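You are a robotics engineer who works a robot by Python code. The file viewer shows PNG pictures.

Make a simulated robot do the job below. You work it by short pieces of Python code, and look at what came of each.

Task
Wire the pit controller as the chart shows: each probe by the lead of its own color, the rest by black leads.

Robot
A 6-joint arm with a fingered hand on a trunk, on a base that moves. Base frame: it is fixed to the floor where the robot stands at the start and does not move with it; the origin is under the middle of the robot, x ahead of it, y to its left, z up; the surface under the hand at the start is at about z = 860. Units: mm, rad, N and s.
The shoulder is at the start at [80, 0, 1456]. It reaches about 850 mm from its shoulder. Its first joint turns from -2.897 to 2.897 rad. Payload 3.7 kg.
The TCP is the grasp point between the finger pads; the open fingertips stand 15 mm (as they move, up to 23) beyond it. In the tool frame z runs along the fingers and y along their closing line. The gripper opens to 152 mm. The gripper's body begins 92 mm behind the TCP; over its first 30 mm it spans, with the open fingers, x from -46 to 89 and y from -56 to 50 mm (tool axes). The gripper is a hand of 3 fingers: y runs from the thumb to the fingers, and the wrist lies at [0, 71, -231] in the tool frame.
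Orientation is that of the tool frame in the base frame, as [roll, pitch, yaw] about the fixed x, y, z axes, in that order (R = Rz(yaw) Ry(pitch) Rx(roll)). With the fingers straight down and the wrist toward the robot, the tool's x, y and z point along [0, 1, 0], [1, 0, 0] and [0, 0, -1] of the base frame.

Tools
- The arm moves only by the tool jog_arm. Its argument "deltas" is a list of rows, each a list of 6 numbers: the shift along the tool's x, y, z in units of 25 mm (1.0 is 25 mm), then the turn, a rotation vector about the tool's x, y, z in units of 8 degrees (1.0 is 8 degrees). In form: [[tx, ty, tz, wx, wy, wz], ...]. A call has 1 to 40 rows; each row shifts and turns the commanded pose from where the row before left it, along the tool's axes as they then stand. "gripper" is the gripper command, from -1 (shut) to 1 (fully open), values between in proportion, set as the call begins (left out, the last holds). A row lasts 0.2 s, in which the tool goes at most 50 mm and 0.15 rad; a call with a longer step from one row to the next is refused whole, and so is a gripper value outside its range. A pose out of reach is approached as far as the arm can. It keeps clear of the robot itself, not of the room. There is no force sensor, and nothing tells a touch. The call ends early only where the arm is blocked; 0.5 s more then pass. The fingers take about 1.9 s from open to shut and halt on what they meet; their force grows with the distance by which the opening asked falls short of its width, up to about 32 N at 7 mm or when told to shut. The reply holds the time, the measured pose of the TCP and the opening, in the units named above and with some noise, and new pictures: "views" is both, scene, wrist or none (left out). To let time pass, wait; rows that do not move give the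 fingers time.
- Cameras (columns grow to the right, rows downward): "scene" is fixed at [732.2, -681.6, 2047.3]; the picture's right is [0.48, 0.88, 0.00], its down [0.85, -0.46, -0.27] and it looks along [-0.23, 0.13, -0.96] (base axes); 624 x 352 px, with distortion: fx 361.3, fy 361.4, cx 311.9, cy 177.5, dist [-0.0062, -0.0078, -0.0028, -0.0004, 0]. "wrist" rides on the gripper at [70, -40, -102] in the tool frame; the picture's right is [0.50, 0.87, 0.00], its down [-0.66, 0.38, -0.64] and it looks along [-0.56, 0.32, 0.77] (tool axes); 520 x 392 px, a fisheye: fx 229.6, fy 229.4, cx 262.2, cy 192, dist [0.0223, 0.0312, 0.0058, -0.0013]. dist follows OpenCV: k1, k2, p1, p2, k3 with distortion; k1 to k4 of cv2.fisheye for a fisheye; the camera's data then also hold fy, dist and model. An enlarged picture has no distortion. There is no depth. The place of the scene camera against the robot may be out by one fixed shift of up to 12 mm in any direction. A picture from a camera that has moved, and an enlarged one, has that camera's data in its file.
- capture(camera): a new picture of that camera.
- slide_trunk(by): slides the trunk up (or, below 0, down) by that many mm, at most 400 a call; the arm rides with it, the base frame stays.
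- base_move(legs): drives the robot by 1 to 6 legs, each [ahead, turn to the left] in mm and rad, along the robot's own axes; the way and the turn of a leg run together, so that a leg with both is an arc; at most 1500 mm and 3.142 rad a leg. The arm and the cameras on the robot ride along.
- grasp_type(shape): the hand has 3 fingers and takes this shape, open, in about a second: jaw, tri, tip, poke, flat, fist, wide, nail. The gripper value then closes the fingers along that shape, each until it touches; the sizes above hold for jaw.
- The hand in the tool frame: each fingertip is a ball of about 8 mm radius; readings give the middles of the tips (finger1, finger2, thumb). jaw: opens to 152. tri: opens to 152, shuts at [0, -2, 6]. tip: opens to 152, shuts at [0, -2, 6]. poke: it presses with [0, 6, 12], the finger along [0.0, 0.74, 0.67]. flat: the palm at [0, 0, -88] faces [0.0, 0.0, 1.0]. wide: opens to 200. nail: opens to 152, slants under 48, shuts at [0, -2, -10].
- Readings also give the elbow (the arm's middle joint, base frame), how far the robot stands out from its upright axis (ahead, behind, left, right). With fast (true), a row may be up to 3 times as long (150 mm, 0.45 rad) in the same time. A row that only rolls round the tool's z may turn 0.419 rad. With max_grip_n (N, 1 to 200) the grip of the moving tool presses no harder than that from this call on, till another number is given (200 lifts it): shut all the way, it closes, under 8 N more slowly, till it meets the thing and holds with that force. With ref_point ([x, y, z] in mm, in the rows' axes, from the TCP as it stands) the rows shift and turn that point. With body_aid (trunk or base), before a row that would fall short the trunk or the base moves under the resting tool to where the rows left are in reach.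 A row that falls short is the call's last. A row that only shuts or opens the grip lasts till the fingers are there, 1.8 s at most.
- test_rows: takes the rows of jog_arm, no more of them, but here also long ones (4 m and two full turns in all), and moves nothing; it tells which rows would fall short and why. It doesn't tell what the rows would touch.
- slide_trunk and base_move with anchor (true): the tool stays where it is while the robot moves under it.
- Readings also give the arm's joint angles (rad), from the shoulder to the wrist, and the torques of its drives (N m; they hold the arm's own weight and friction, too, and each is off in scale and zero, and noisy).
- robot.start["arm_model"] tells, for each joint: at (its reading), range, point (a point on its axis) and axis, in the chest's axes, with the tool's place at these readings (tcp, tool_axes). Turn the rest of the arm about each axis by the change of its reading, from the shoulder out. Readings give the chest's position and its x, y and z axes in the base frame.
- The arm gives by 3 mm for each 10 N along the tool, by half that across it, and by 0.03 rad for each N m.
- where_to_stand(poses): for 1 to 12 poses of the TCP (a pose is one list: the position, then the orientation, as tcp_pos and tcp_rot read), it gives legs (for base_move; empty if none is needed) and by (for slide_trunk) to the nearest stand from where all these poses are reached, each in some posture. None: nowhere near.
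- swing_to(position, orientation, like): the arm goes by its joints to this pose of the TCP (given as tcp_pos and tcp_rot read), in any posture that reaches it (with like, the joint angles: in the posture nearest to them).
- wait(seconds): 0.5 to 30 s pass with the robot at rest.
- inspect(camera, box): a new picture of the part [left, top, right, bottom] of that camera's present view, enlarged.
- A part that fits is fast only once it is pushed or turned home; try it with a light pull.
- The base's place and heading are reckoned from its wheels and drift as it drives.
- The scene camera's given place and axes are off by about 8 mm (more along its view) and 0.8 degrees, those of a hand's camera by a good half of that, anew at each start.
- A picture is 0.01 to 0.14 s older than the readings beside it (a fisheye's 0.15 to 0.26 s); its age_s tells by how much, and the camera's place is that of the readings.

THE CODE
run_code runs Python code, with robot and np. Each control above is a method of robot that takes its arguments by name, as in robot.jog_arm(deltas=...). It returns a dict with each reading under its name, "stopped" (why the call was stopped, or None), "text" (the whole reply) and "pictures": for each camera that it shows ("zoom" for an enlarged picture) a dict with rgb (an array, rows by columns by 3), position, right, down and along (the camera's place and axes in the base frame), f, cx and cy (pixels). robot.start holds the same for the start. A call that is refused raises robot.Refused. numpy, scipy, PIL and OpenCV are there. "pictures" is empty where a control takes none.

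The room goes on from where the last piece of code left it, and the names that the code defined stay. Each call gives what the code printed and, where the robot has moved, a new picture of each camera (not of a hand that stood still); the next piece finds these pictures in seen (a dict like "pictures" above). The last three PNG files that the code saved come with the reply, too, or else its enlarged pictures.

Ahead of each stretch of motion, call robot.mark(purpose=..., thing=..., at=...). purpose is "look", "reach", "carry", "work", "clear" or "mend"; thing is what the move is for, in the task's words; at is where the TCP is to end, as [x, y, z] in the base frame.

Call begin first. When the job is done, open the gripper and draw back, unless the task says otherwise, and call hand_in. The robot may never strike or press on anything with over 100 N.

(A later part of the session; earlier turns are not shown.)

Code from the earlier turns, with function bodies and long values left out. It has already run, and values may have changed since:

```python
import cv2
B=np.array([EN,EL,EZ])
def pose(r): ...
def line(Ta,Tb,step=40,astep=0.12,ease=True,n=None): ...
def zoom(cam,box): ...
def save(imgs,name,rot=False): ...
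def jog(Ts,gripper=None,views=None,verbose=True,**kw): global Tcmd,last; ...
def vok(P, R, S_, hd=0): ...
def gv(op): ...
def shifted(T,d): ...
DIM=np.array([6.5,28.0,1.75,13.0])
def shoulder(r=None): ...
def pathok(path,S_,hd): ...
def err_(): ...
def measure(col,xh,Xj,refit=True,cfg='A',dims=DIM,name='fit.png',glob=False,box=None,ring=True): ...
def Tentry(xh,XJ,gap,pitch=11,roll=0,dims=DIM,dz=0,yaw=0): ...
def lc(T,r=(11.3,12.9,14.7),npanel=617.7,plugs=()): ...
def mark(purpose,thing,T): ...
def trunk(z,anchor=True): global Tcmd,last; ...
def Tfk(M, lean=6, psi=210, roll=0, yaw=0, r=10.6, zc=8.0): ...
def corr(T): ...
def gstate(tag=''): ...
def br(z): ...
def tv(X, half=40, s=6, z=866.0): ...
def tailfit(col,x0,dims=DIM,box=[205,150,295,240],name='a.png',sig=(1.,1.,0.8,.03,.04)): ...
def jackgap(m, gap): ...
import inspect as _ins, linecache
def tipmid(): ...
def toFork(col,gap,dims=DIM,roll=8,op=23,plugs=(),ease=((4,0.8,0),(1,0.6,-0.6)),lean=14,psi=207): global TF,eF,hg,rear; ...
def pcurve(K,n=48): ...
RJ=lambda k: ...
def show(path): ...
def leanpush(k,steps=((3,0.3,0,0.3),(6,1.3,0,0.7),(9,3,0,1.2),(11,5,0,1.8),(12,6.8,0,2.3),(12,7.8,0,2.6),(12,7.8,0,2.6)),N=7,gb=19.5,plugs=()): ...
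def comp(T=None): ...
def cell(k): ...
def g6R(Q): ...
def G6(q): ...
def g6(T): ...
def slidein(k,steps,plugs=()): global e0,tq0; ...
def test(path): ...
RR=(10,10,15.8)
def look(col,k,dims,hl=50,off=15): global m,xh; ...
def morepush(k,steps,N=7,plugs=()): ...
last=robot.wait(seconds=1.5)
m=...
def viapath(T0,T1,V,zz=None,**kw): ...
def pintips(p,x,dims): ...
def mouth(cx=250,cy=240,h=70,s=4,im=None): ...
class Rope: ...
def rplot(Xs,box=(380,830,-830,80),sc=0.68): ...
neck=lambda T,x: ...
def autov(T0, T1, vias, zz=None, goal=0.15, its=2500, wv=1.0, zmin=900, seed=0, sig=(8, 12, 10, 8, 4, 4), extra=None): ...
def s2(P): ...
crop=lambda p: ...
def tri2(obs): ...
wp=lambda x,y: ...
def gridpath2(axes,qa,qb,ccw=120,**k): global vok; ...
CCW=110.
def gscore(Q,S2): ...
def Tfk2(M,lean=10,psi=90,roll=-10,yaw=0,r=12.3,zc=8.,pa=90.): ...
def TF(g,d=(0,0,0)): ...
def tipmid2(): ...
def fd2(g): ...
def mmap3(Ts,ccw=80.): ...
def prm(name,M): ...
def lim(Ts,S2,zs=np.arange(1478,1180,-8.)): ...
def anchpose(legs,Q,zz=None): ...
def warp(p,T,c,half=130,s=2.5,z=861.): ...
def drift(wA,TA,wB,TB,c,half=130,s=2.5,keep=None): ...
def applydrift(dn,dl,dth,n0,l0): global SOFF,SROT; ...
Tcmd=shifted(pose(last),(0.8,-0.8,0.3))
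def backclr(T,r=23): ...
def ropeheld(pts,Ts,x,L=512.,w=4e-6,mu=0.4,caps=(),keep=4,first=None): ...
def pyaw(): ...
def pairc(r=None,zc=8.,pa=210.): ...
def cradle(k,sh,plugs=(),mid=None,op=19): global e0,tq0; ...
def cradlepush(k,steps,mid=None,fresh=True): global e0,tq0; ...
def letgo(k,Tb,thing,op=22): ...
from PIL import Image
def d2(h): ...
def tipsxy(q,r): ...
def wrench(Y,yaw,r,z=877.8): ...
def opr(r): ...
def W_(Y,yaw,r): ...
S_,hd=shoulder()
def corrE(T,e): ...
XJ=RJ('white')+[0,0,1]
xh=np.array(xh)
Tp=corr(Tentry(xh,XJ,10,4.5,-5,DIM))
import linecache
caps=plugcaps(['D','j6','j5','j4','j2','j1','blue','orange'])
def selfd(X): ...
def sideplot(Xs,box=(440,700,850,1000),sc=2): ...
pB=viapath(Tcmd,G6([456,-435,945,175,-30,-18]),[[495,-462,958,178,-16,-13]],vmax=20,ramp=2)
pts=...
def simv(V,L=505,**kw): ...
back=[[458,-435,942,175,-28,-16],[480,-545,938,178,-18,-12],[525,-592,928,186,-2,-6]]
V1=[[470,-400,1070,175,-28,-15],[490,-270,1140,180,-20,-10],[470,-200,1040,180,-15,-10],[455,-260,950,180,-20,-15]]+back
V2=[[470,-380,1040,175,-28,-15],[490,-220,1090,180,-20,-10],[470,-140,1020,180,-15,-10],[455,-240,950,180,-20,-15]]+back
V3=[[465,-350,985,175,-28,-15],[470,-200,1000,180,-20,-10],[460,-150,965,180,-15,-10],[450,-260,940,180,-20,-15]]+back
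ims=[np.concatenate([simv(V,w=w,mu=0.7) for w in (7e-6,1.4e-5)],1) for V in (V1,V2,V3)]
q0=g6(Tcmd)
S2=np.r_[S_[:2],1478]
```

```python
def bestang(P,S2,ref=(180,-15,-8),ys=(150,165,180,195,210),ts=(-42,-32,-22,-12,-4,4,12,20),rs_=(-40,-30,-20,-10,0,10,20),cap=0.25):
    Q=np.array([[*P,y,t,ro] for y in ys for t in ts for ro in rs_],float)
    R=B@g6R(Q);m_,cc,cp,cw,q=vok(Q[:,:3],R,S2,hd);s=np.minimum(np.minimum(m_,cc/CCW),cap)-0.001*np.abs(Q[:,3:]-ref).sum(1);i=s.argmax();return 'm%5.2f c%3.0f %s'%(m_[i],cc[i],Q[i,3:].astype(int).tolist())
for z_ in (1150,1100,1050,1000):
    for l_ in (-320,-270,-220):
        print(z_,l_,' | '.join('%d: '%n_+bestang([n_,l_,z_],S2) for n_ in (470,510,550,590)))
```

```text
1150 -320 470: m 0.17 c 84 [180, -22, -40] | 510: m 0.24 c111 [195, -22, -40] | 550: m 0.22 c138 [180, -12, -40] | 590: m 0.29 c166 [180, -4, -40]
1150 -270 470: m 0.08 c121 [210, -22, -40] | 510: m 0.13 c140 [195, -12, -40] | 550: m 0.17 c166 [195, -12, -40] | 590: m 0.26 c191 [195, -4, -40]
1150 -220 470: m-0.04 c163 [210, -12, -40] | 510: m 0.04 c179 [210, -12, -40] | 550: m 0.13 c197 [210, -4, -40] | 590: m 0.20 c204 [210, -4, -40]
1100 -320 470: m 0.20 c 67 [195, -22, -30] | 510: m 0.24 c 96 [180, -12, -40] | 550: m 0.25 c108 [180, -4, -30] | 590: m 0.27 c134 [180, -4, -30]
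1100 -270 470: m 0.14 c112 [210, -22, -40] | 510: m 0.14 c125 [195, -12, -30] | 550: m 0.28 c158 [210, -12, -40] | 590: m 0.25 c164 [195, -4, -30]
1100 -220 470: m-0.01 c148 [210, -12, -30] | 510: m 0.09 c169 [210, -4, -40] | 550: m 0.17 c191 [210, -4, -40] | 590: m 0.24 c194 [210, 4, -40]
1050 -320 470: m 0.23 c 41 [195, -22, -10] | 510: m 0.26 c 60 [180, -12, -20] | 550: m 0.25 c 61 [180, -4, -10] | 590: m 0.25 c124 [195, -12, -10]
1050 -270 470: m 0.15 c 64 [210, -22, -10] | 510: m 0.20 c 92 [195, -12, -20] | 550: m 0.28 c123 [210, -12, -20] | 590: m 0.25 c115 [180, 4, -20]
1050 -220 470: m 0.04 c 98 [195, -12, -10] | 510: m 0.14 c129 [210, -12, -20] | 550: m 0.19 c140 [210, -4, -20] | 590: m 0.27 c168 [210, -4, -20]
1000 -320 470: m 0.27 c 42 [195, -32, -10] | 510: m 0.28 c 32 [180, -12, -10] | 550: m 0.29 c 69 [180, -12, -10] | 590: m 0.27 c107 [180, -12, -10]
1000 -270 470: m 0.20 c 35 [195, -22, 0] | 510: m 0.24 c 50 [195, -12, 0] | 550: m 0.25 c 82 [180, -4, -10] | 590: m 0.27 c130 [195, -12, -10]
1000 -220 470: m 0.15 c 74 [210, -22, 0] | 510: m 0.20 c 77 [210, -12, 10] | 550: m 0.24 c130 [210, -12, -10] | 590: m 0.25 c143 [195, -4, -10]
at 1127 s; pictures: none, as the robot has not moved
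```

```python
T1=G6([478,-425,955,176,-28,-19])
print([ (dz,pathok([shifted(T1,(0,0,dz))],S_+[0,0,dz],hd)[1].round(0)[0]) for dz in (0,30,50,70,90,120,164)])
T2=shifted(T1,(0,0,1478-S_[2]));T3=G6([538,-232,1085,204,-8,-27])
V=autov(T2,T3,[[520,-335,1135,188,-18,-33],[542,-270,1125,199,-11,-36]],zz=1478,goal=0.18,wv=2.)
pC=viapath(T2,T3,V,zz=1478,vmax=26,ramp=2)
path=line(Tcmd,T1,step=10);assert show(path);jog(path,gripper=gv(7.5),max_grip_n=7)
trunk(1478,False);S_,hd=shoulder();gstate();print(err_())
Tcmd=shifted(Tcmd,(0,0,0));assert show(pC);test(pC)
```

```text
[(0, np.float64(40.0)), (30, np.float64(28.0)), (50, np.float64(28.0)), (70, np.float64(34.0)), (90, np.float64(46.0)), (120, np.float64(51.0)), (164, np.float64(55.0))]
[[520.0, -335.0, 1135.0, 190.0, -18.0, -33.0], [542.0, -278.0, 1106.0, 202.0, -6.0, -36.0]]
222222222222222222222222222222222211111111111111222222111111 min 0.13
box [173, 178, 186, 192, 189, 181, 168, 155, 144, 138, 134] margin 0.13 chart 58 probes 185 wall 261
rows 3 margin 0.25 at 0 chart 33 probes 143 wall 262 jump 0.02 q end [0.64, 0.15, 0.0, 2.12, -1.15, -1.73, -2.75]
stopped None | tcp(t) [ 476.4 -423.5  954.1] err(t) [-1.6  1.5 -0.9] roterr deg [ 0.2  0.2 -0.2] open 14.4 t 1128.2
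trunk [ 339.  -115.3 1476.1] stopped None tool moved [  0.7  -0.2 164.8]
 open 14.4 tips [[8.3, 3.5, 4.0], [-9.6, 6.2, 4.1], [-0.2, -15.2, 6.3]] d23 23.5 z 1118.9 err -1.3
[-0.9  1.3 -1.3]
rows 11 margin 0.13 at 10 chart 58 probes 185 wall 261 jump 0.11 q end [-0.2, -0.17, -0.0, 2.38, -1.22, -1.88, -2.49]
every row is in reach | fingertips at the last pose, as now bent (base frame): [[393.0, -421.0, 1083.0], [410.0, -421.0, 1077.0], [401.0, -440.0, 1085.0]]
at 1131 s; pictures: scene, wrist
```

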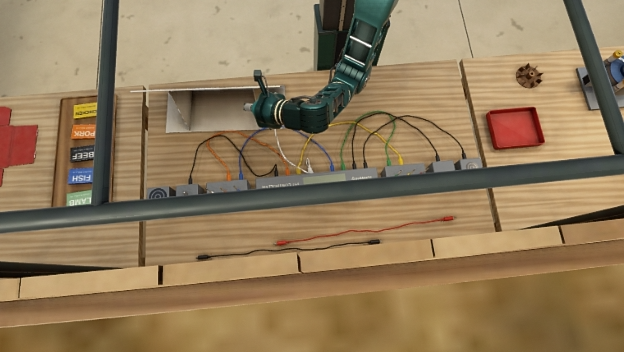

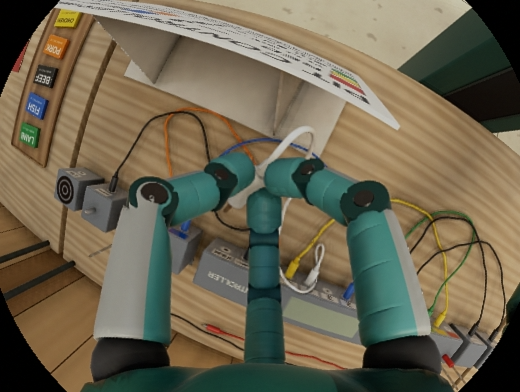

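```python
x2=tailfit('white',xh,DIM,name=None,sig=(1.2,1,1.2,.02,.02))
jog(pC,gripper=gv(7.5),max_grip_n=7);gstate()
x2=tailfit('white',xh,DIM,name=None,sig=(1.2,1,1.2,.02,.02))
r=robot.capture(camera='wrist');Image.fromarray(br(r['pictures']['wrist'])).resize((1040,784),Image.LANCZOS).save('w.png')
save([br(zoom('scene',[255,110,365,195]))],'a.png')
```

```text
front 26.1 right 5.5 z 10.7 psi 187.0 el 1.1 (23, 0.27) tip [-38.1 -10.2  11. ]
stopped None | tcp(t) [ 537.4 -230.7 1085.5] err(t) [-0.6  1.3  0.5] roterr deg [ 0.3  0.1 -0.1] open 14.8 t 1133.4
 open 14.8 tips [[7.1, 4.6, 3.0], [-9.6, 6.2, 4.1], [-0.2, -15.2, 6.3]] d23 23.5 z 1085.5 err 0.5
front 26.3 right 5.4 z 11.1 psi 186.7 el 1.5 (22, 0.35) tip [-38.5  -9.9  11.4]
at 1133 s; pictures: scene, wrist, w.png, a.png
```

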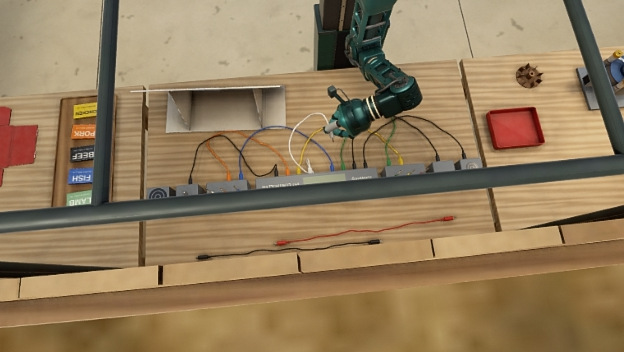

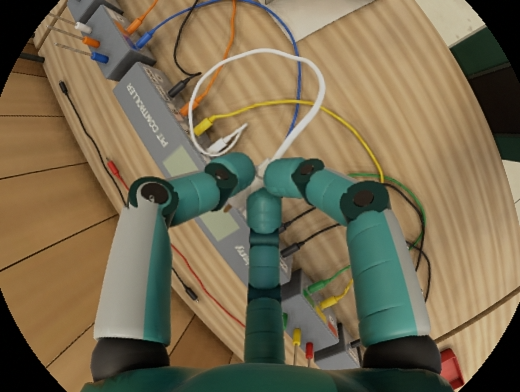

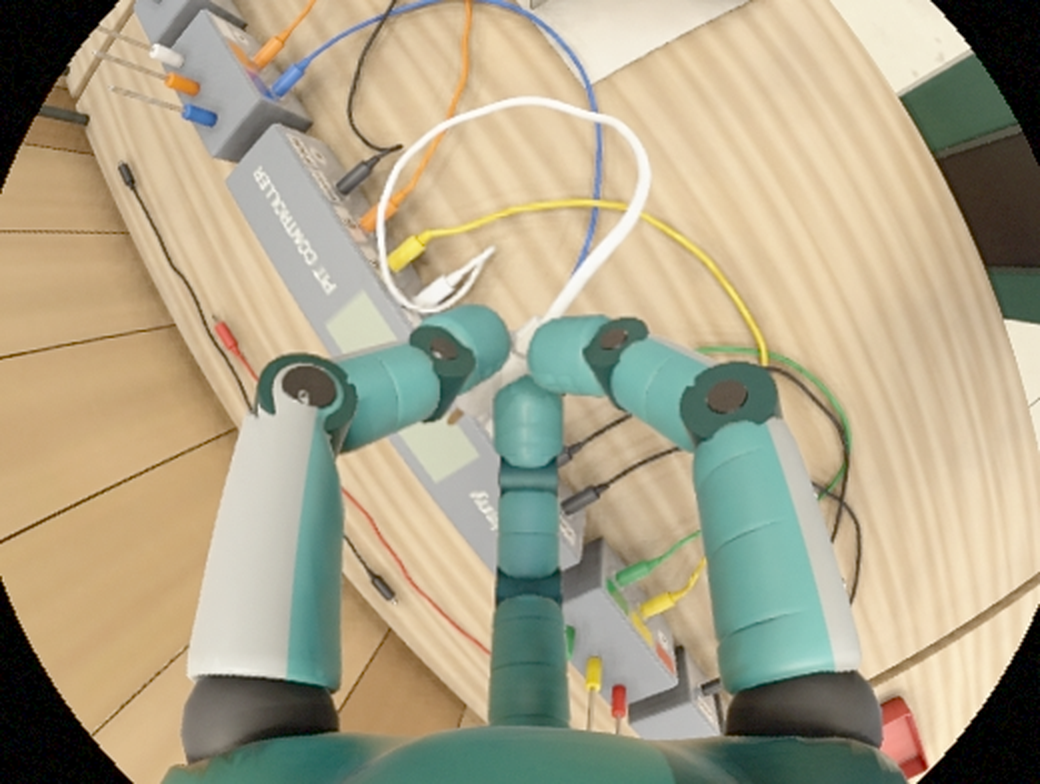

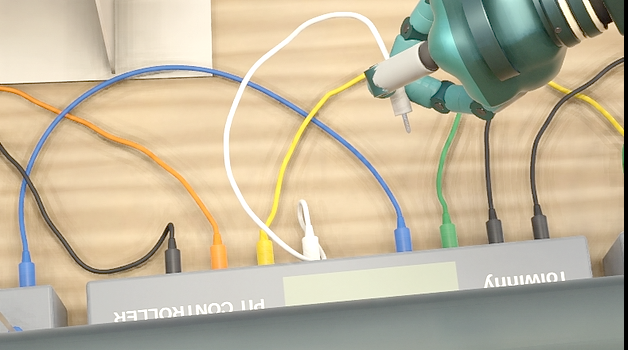

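```python
T4=G6([482,-480,1105,177,-27,-19])
print([ (dz,pathok([shifted(T4,(0,0,-dz))],S_-[0,0,dz],hd)[1].round(0)[0]) for dz in (0,30,50,70,90,110,130,162)],pathok([T4],S_,hd)[0])
V=autov(Tcmd,T4,[[540,-285,1100,200,-8,-33],[512,-385,1108,187,-20,-27]],goal=0.18,wv=2.)
pD=viapath(Tcmd,T4,V,vmax=26,ramp=2);assert show(pD);test(pD)
S2=np.r_[S_[:2],1314]
for P in ([465,-540,935],[465,-580,935],[465,-620,935],[480,-620,935]): print(P,bestang(P,S2,ref=(178,-22,-12),ys=(160,170,178,186),cap=0.3))
```

```text
[(0, np.float64(57.0)), (30, np.float64(56.0)), (50, np.float64(56.0)), (70, np.float64(43.0)), (90, np.float64(35.0)), (110, np.float64(32.0)), (130, np.float64(35.0)), (162, np.float64(50.0))] [0.3]
[[540.0, -285.0, 1099.0, 202.0, -7.0, -33.0], [512.0, -385.0, 1108.0, 185.0, -20.0, -27.0]]
111111111111111111112222222222222333333333333333333333222222 min 0.13
box [137, 141, 147, 152, 157, 162, 166, 157, 148, 143, 142, 139] margin 0.16 chart 57 probes 167 wall 262
rows 12 margin 0.16 at 0 chart 57 probes 167 wall 262 jump 0.13 q end [0.77, 0.22, 0.0, 1.97, -1.04, -1.59, -2.73]
every row is in reach | fingertips at the last pose, as now bent (base frame): [[247.0, -622.0, 1104.0], [260.0, -631.0, 1096.0], [243.0, -643.0, 1105.0]]
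[465, -540, 935] m 0.42 c 34 [178, -22, -30]
[465, -580, 935] m 0.41 c 35 [178, -22, -30]
[465, -620, 935] m 0.31 c 33 [170, -22, -10]
[480, -620, 935] m 0.30 c 49 [178, -22, -20]
at 1133 s; pictures: scene, wrist
```

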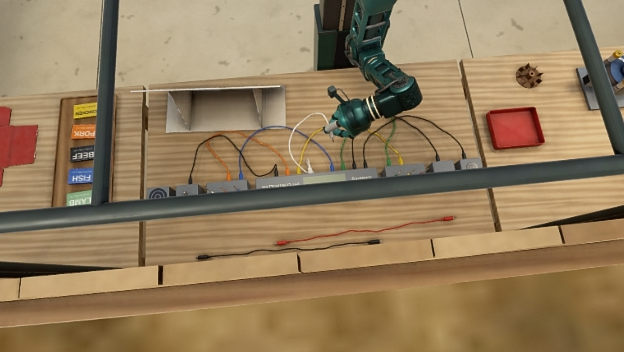

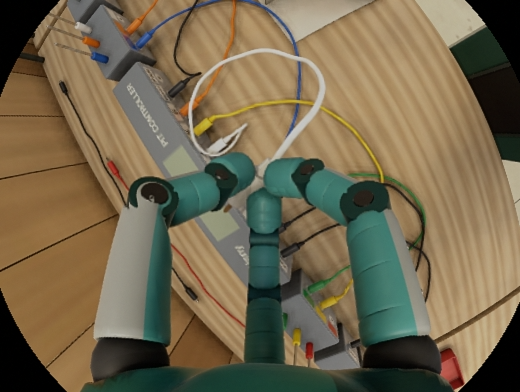

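```python
T4=G6([482,-515,1099,177,-27,-19])
print([ (dz,pathok([shifted(T4,(0,0,-dz))],S_-[0,0,dz],hd)[1].round(0)[0]) for dz in (0,30,50,70,90,110,130,162)],pathok([T4],S_,hd)[0])
pD=viapath(Tcmd,T4,[[540,-285,1099,202,-7,-33],[510,-395,1106,185,-20,-27]],vmax=26,ramp=2);assert show(pD)
jog(pD,gripper=gv(7.5),max_grip_n=7);gstate();i1=br(zoom('scene',[235,110,345,195]))
trunk(1314,False);S_,hd=shoulder();gstate();print(err_())
x2=tailfit('white',xh,DIM,name=None,sig=(1.2,1,1.2,.02,.02))
save([i1,tv((545,-380),120,2.4,z=880)],'a.png')
```

```text
[(0, np.float64(57.0)), (30, np.float64(59.0)), (50, np.float64(53.0)), (70, np.float64(41.0)), (90, np.float64(34.0)), (110, np.float64(34.0)), (130, np.float64(39.0)), (162, np.float64(54.0))] [0.3]
111111111111111111122222222222333333333333333333333333322222 min 0.13
box [137, 142, 148, 151, 155, 158, 162, 161, 149, 141, 136, 129, 123, 121] margin 0.16 chart 57 probes 154 wall 262
rows 14 margin 0.16 at 0 chart 57 probes 154 wall 262 jump 0.12 q end [0.84, 0.28, 0.0, 1.86, -1.0, -1.51, -2.71]
stopped None | tcp(t) [ 481.8 -512.6 1098.4] err(t) [-0.2  2.4 -0.6] roterr deg [0.3 0.  0.1] open 14.6 t 1136.6
 open 14.6 tips [[7.6, 3.8, 3.1], [-9.6, 6.2, 4.1], [-0.2, -15.2, 6.3]] d23 23.5 z 1098.4 err -0.6
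trunk [ 337.8 -114.9 1318.2] stopped None tool moved [  -0.2   -0.7 -161.5]
 open 14.6 tips [[7.6, 3.8, 3.1], [-9.6, 6.2, 4.1], [-0.2, -15.2, 6.3]] d23 23.5 z 936.9 err 0.1
[-0.4  1.6  0.1]
front 26.2 right 5.5 z 11.1 psi 186.8 el 2.3 (22, 0.19) tip [-38.2 -10.1  11.6]
at 1139 s; pictures: scene, wrist, a.png
```

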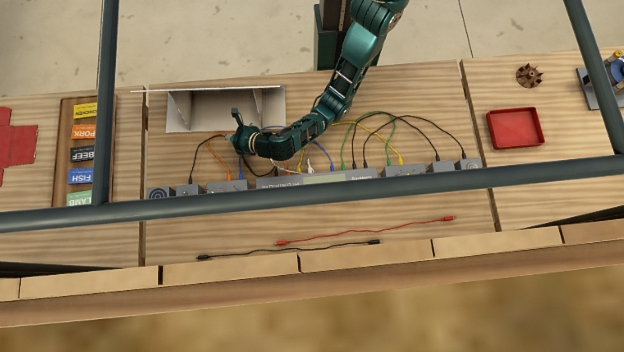

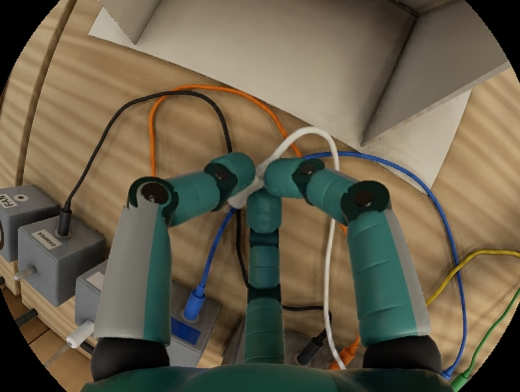

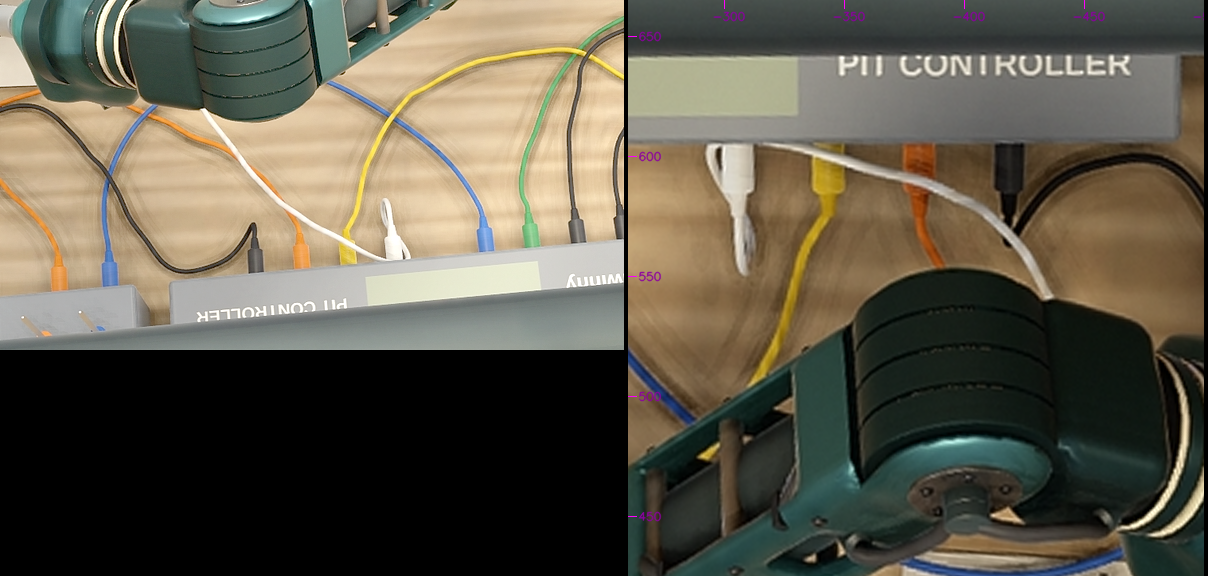

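```python
T5=G6([470,-595,932,176,-23,-15])
p=viapath(Tcmd,T5,[[472,-555,935,177,-25,-18]],vmax=14,ramp=2);assert show(p);print(pintips(p,xh,DIM).round(0)[-1])
jog(p,gripper=gv(7.5),max_grip_n=7);gstate()
x2=tailfit('white',xh,DIM,name=None,sig=(1.2,1,1.2,.02,.02))
r=robot.capture(camera='wrist');Image.fromarray(br(r['pictures']['wrist'])).resize((1040,784),Image.LANCZOS).save('w.png')
save([br(zoom('scene',[225,110,335,195]))],'a.png')
```

```text
333222222222222222222222222222222222222222222222222222222222 min 0.27
box [63, 65, 69, 72, 73, 74, 74, 74] margin 0.27 chart 42 probes 85 wall 265
rows 8 margin 0.27 at 6 chart 42 probes 85 wall 265 jump 0.05 q end [1.03, 0.44, 0.0, 1.63, -0.82, -1.37, -2.73]
[ 500. -614.  913.]
stopped None | tcp(t) [ 469.8 -593.9  930. ] err(t) [-0.2  1.1 -2. ] roterr deg [ 0.  -0.2  0.2] open 14.8 t 1141.2
 open 14.8 tips [[7.6, 3.8, 3.1], [-9.6, 6.2, 4.1], [-0.2, -15.2, 6.3]] d23 23.5 z 930.0 err -2.0
front 26.2 right 5.6 z 11.2 psi 186.7 el 2.3 (24, 0.17) tip [-38.3 -10.1  11.7]
at 1141 s; pictures: scene, wrist, w.png, a.png
```

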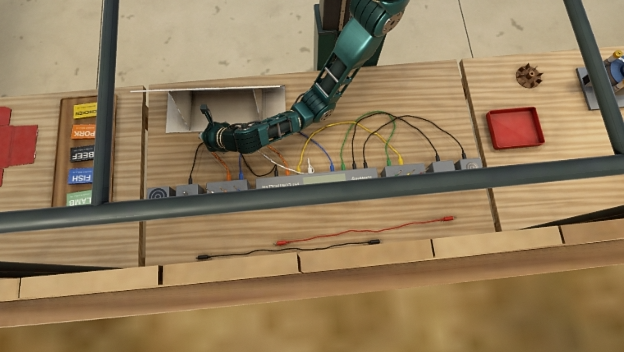

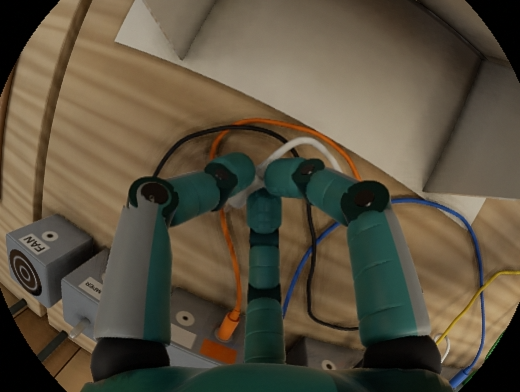

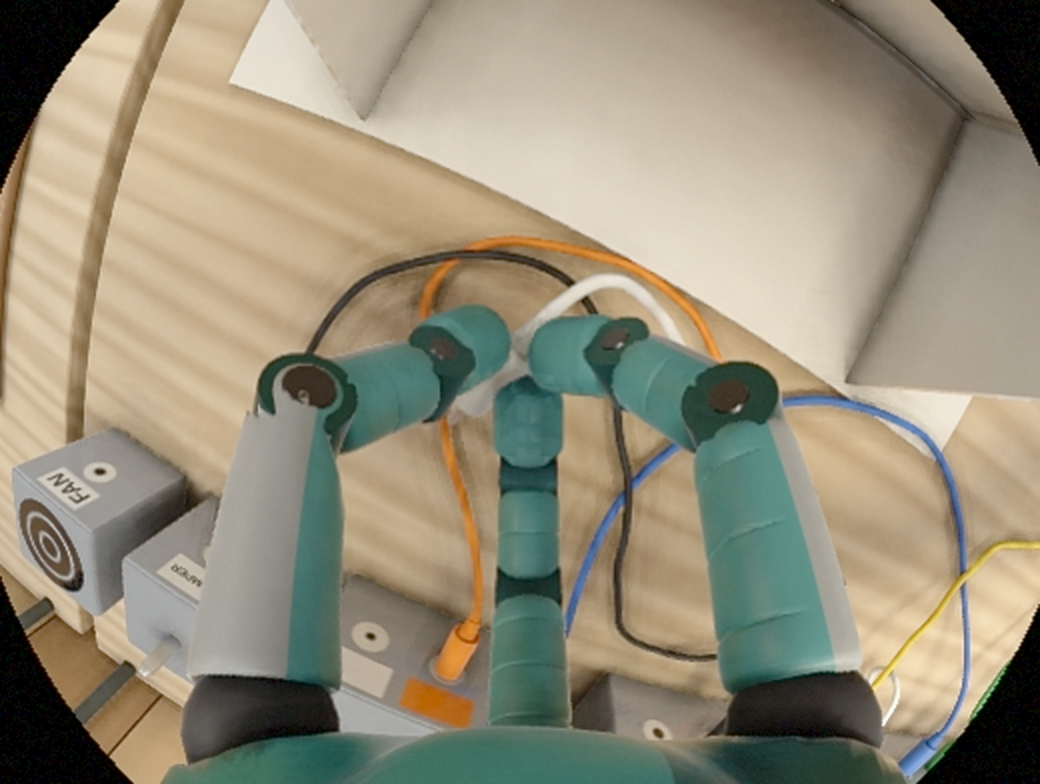

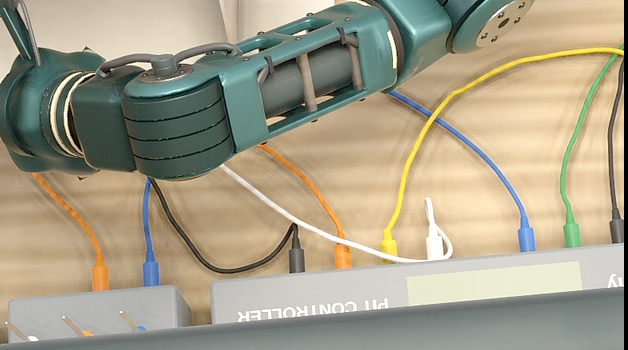

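```python
xh=np.array(x2);RO=-5;PL=(RJ('orange')[1],)
Tp=corr(Tentry(xh,XJ,10,4.5,RO,DIM));print(g6(Tp))
p=viapath(Tcmd,Tp,[[505,-606,924,181,-12,-11],[545,-609,914,185,1,-7]],vmax=18,ramp=2);assert show(p);test(p);print(pintips(p,xh,DIM).round(0).tolist())
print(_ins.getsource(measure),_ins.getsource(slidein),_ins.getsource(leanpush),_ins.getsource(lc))
```

```text
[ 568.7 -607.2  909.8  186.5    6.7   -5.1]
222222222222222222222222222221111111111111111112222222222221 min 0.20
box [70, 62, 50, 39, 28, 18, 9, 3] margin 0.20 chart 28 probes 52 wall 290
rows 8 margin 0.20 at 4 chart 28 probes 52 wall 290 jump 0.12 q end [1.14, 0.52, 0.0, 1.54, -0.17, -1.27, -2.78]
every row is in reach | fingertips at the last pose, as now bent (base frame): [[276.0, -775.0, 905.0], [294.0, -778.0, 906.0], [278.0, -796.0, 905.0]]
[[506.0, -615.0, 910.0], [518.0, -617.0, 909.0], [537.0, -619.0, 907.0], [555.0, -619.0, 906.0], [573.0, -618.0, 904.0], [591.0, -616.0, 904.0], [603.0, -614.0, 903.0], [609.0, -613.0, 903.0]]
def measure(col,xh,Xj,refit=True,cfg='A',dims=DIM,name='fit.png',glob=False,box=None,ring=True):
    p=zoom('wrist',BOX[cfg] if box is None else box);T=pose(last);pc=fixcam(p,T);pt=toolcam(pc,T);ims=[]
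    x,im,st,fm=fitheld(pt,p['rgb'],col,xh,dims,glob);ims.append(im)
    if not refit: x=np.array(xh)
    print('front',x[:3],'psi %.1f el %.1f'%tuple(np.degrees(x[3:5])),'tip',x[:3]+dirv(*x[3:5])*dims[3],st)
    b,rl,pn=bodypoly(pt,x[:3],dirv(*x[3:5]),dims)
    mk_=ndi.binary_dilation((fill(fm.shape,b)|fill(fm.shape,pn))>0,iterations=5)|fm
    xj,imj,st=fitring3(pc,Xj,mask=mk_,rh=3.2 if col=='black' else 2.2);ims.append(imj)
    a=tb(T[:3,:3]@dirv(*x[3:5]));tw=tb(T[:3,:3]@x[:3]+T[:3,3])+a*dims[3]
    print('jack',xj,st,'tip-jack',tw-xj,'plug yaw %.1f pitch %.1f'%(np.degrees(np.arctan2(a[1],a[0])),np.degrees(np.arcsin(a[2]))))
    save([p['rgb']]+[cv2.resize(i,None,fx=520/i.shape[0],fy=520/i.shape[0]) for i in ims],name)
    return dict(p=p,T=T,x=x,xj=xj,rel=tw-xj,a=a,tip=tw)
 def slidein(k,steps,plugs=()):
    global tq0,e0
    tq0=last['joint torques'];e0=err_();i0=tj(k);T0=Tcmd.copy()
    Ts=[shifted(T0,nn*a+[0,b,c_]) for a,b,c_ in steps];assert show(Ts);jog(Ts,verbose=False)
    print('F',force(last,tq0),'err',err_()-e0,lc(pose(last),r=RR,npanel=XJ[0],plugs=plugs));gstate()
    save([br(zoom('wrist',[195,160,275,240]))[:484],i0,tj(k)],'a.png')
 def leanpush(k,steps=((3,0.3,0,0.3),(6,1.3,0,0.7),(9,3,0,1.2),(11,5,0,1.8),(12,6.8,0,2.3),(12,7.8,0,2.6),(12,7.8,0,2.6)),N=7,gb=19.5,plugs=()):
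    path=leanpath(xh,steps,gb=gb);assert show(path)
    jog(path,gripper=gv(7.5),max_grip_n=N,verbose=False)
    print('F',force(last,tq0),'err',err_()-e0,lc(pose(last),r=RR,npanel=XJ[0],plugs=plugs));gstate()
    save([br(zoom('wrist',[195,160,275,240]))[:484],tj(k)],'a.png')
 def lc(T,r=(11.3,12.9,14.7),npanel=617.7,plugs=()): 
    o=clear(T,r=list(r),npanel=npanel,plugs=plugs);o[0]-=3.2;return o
at 1141 s; pictures: scene, wrist
```

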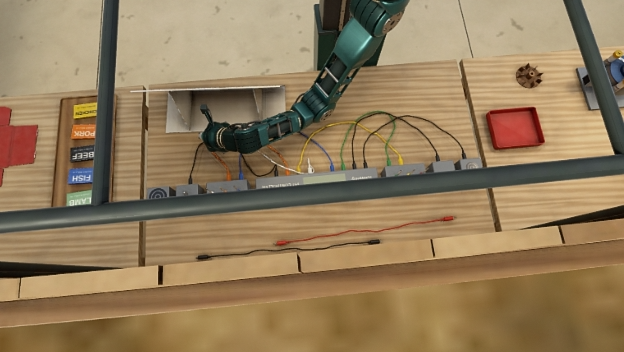

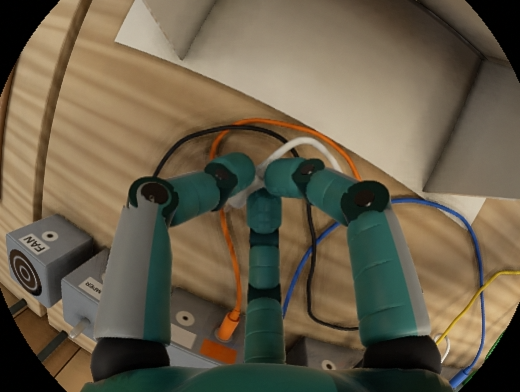

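```python
jog(p,gripper=gv(7.5),max_grip_n=7);gstate()
look('white','white',DIM)
```

```text
stopped None | tcp(t) [ 567.4 -605.4  909.5] err(t) [-1.3  1.8 -0.3] roterr deg [-0.1 -0.   0.1] open 15.1 t 1143.3
 open 15.1 tips [[7.6, 3.8, 3.1], [-9.6, 6.2, 4.1], [-0.2, -15.2, 6.3]] d23 23.5 z 909.5 err -0.3
front 26.3 right 5.5 z 11.0 psi 186.6 el 2.3 (22, 0.21) tip [-38.3 -10.   11.5]
front [-25.4  -8.5  11. ] psi 186.6 el 2.3 tip [-38.3 -10.   11.5] (22, 0.26)
jack [ 620.  -610.2  902.2] (43, 30, 0.25) tip-jack [-12.4  -1.2   0.9] plug yaw 0.4 pitch 4.4
[ 567.4 -605.4  909.5] [-1.3  1.8 -0.3]
at 1143 s; pictures: scene, wrist, a.png, b.png
```

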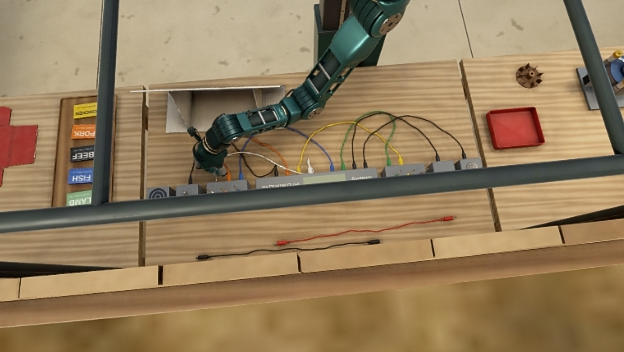

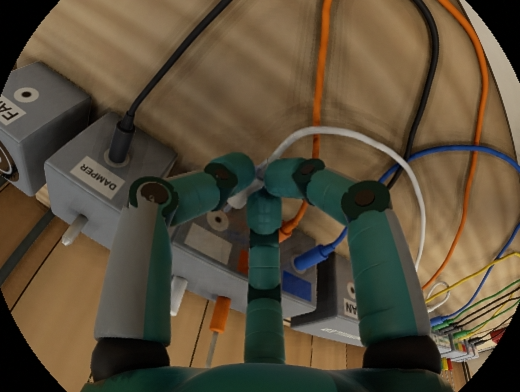

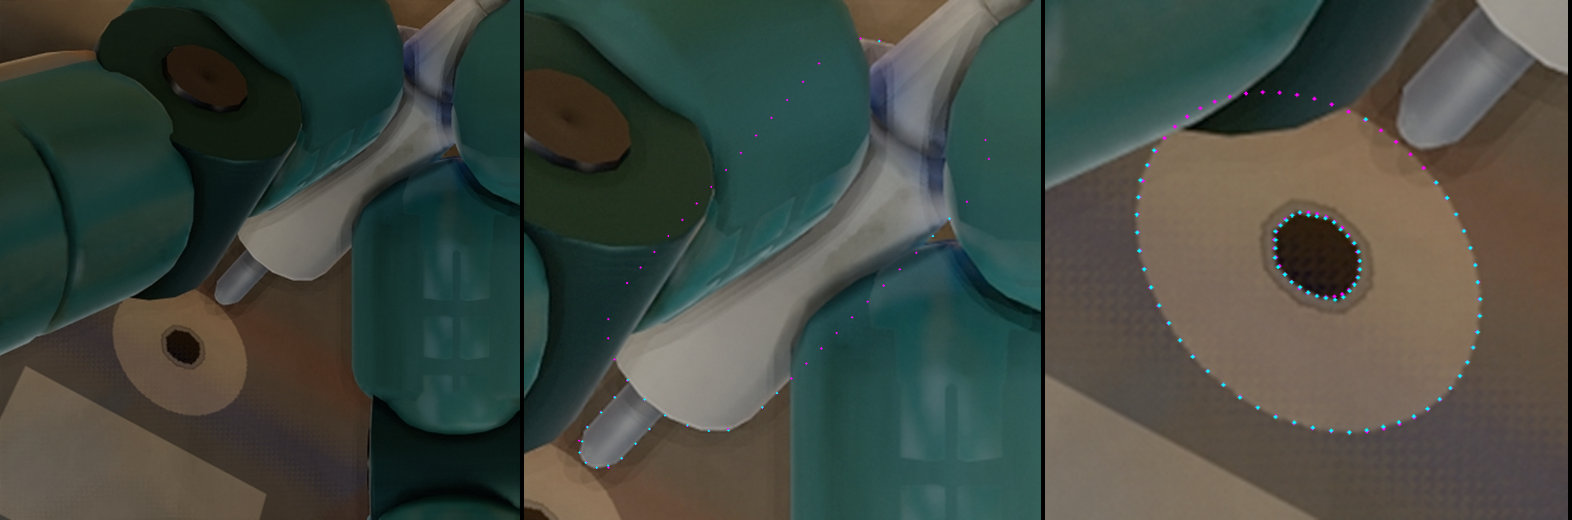

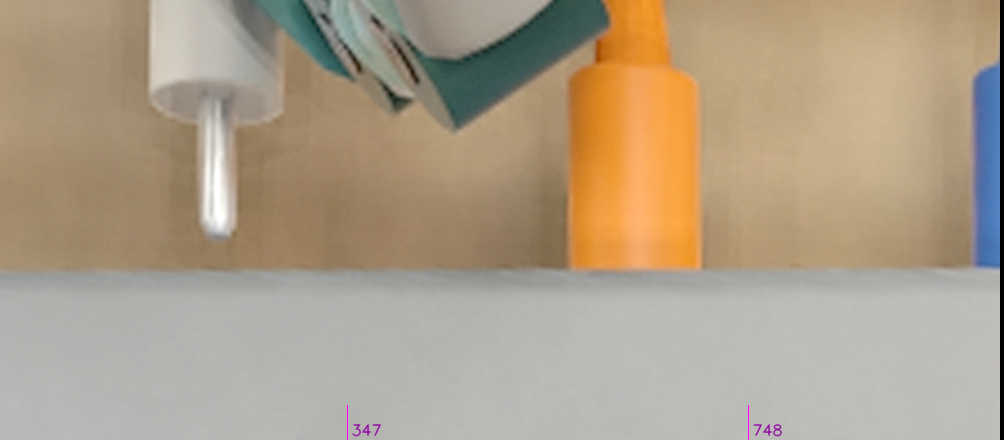

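```python
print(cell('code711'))
XJ=jackgap(m,13.0)
Tq=corr(Tentry(xh,XJ,3.5,4.5,RO,DIM));path=line(Tcmd,Tq,step=4);assert show(path);print(lc(Tentry(xh,XJ,3.5,4.5,RO,DIM),r=RR,npanel=XJ[0],plugs=PL))
jog(path,gripper=gv(7.5),max_grip_n=7);look('white','white',DIM)
```

```text
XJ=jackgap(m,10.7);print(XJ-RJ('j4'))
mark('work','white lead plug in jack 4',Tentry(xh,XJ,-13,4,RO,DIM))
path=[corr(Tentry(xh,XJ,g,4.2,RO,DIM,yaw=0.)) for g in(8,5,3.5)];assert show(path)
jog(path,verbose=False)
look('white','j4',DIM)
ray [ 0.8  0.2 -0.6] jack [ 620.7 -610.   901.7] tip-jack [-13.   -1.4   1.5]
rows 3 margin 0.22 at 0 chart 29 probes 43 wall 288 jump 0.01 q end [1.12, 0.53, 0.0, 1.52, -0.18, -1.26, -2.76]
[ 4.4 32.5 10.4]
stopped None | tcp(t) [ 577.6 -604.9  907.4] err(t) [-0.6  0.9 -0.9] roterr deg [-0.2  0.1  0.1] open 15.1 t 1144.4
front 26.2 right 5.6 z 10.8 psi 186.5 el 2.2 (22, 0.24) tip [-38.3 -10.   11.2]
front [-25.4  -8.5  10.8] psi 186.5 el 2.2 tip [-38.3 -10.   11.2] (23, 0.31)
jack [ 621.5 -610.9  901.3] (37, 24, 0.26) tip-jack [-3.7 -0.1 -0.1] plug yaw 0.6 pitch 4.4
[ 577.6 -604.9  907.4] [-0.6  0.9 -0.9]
at 1144 s; pictures: scene, wrist, a.png, b.png
```

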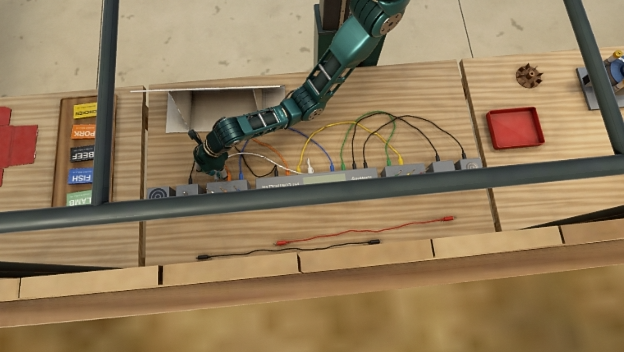

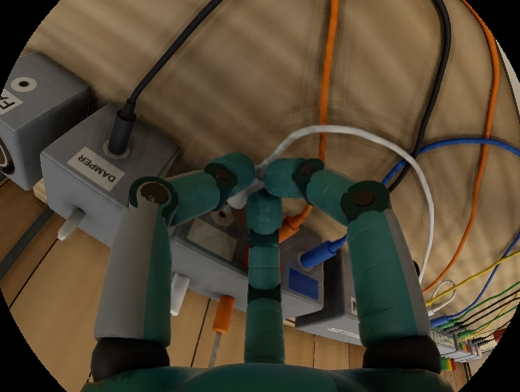

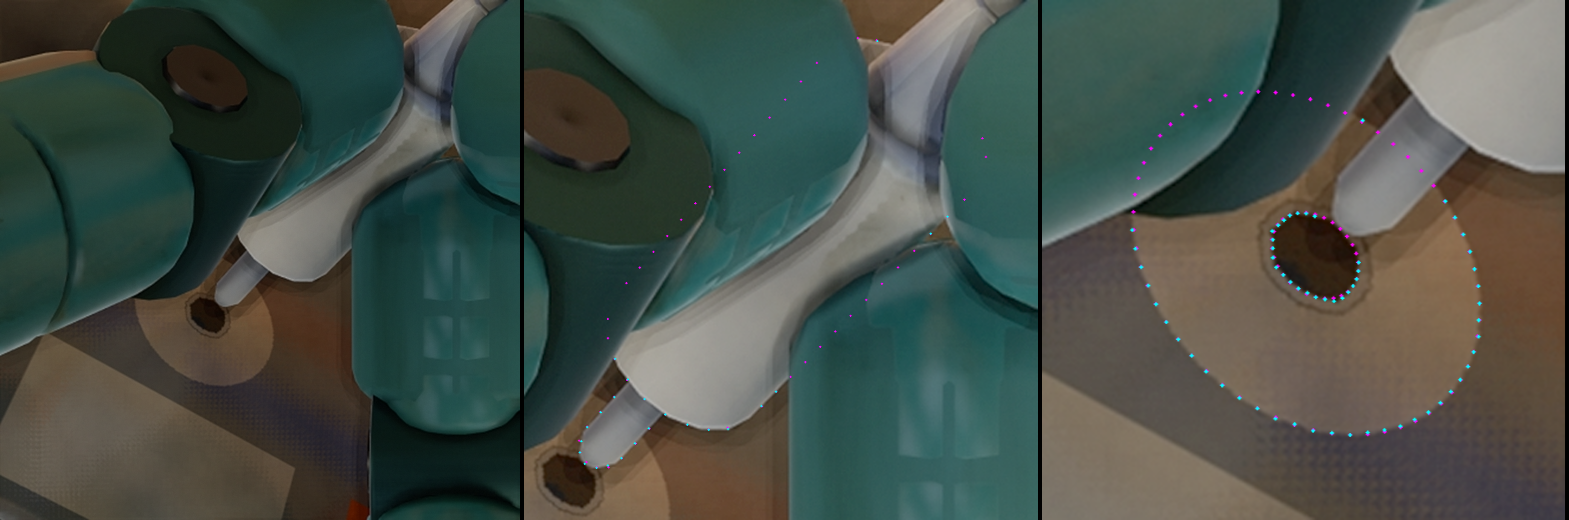

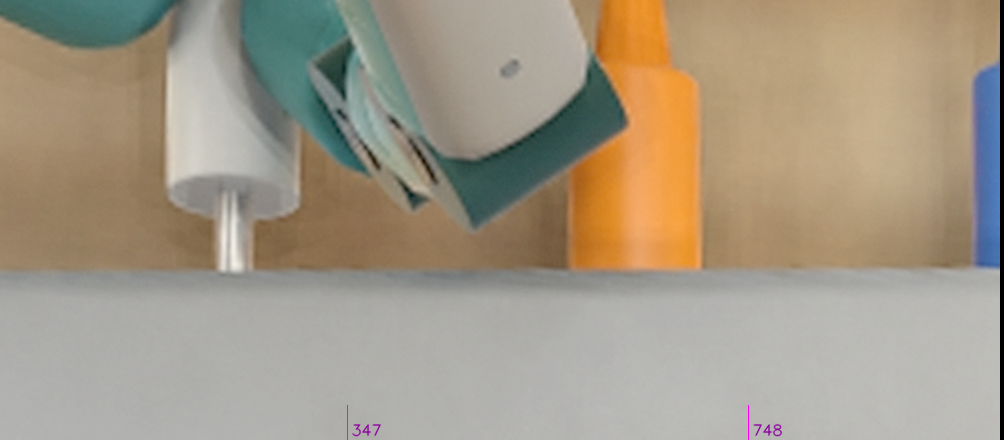

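```python
XJ=jackgap(m,3.6);print((comp()*100).round(0))
mark('work','white lead plug in the white probe',Tentry(xh,XJ,-13,4,RO,DIM))
slidein('white',((1.2,0.1,0.1),(2.8,0.1,0.1),(4.4,0.1,0.2),(6.0,0.1,0.3),(7.7,0.1,0.4)),PL)
save([mouth()],'c.png')
```

```text
ray [ 0.7  0.2 -0.6] jack [ 621.4 -610.9  901.4] tip-jack [-3.6 -0.  -0.1]
[[ 47.  -9.  11.]
 [ -9.  53. -23.]
 [ 11. -23.  11.]]
rows 5 margin 0.24 at 0 chart 31 probes 35 wall 281 jump 0.00 q end [1.11, 0.54, 0.0, 1.5, -0.2, -1.26, -2.75]
F [ 2.  -0.6 -1.4] err [-1.4  1.   0.6] [-0.9 32.9 10.2]
 open 15.0 tips [[8.1, 4.7, 2.9], [-10.1, 4.4, 4.4], [-0.2, -15.2, 6.3]] d23 22.0 z 908.4 err -0.3
at 1146 s; pictures: scene, wrist, a.png, c.png
```

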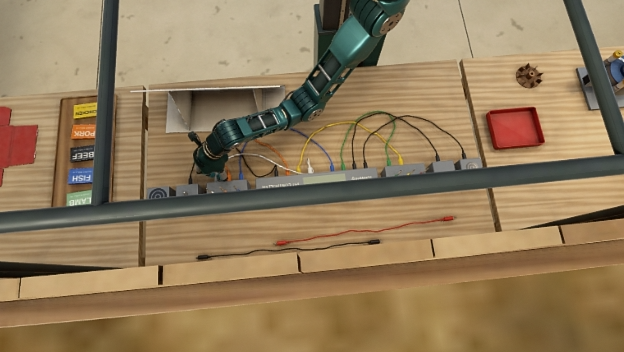

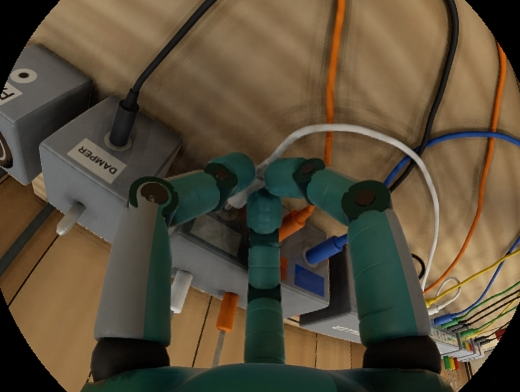

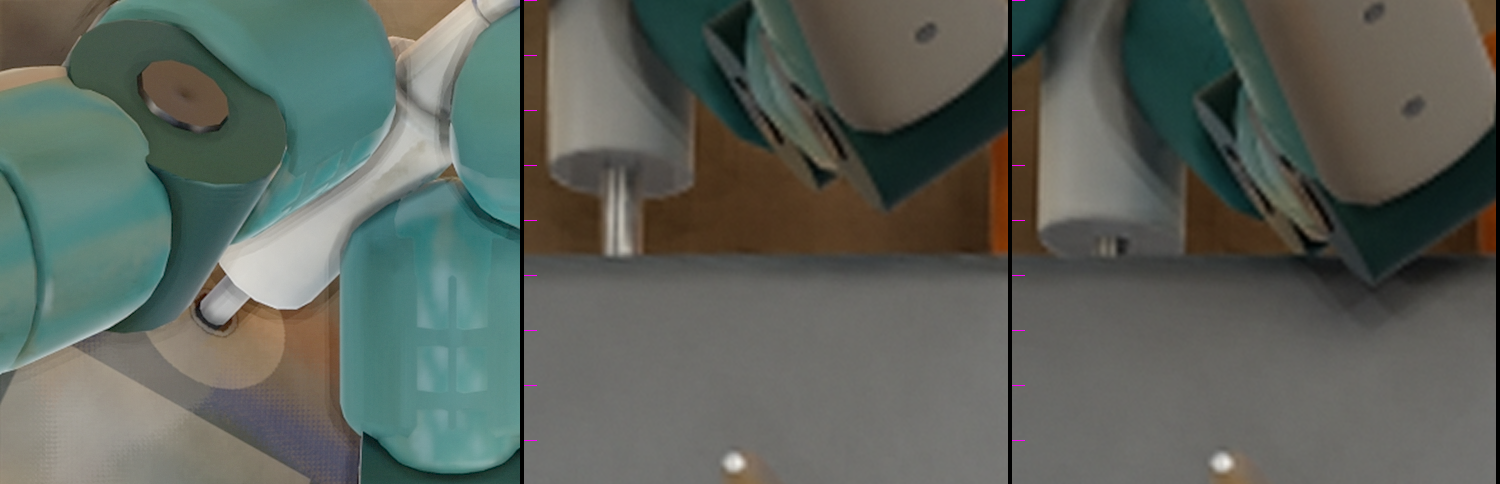

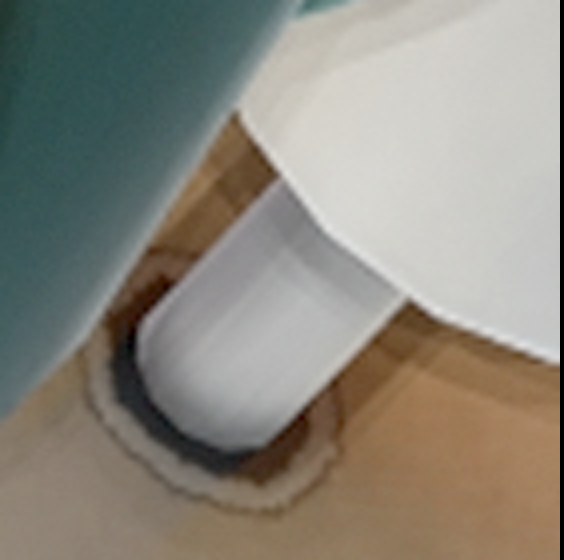

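```python
leanpush('white',steps=((3,0.5,0,0.2),(6,1.6,-0.1,0.4),(9,3.3,-0.3,0.7),(11,5.3,-0.5,1.0),(12,7.4,-0.7,1.3),(12,8.4,-0.8,1.5),(12,8.4,-0.8,1.5)),plugs=PL)
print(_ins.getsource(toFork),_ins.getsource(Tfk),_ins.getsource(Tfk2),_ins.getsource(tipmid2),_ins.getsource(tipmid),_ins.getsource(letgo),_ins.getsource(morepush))
ks2=[k for k in linecache.cache if k.startswith('code') and 'Tfk2' in ''.join(linecache.cache[k][2])];print(ks2)
```

```text
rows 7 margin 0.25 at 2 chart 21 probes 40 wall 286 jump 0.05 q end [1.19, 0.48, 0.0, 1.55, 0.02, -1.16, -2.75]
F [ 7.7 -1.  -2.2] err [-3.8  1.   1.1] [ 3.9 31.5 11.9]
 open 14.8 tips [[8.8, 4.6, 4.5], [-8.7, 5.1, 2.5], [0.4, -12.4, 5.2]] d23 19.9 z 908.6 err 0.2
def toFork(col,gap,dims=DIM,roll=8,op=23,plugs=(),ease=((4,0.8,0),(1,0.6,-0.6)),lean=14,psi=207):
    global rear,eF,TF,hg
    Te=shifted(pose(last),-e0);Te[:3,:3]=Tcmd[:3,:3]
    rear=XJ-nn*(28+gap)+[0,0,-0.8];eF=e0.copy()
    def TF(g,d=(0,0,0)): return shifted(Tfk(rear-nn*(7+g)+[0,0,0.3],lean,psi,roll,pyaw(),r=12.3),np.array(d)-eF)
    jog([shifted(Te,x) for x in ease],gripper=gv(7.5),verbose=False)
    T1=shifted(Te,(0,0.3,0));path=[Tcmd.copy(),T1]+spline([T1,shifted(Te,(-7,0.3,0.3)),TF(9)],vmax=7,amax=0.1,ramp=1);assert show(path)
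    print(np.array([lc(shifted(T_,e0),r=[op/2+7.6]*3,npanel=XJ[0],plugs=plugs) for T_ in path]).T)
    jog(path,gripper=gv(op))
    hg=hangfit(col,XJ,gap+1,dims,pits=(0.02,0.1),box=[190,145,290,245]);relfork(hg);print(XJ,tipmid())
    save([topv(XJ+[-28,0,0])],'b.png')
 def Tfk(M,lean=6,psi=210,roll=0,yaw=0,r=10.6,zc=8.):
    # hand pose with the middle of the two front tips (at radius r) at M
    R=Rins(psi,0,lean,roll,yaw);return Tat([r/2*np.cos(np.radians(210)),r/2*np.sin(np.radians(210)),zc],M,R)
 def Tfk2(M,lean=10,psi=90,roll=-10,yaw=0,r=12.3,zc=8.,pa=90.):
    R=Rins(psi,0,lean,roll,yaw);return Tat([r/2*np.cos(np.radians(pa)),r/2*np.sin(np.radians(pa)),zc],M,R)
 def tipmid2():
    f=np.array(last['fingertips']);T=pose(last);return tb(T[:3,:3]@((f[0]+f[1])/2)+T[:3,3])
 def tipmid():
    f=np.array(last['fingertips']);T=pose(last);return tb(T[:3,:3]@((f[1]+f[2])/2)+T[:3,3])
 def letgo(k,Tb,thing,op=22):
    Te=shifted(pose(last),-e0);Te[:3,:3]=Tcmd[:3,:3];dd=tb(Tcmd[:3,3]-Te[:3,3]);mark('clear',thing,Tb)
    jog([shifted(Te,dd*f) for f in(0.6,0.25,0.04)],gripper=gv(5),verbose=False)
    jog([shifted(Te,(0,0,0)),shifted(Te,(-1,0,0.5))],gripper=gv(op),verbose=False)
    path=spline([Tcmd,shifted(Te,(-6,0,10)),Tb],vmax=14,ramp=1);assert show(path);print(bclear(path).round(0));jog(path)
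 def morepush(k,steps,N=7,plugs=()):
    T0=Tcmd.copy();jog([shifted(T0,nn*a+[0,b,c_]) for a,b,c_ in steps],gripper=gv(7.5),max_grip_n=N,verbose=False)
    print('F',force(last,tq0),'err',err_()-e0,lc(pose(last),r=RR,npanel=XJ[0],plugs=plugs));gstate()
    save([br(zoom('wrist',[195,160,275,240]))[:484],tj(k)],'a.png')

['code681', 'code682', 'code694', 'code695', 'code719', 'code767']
at 1148 s; pictures: scene, wrist, a.png
```

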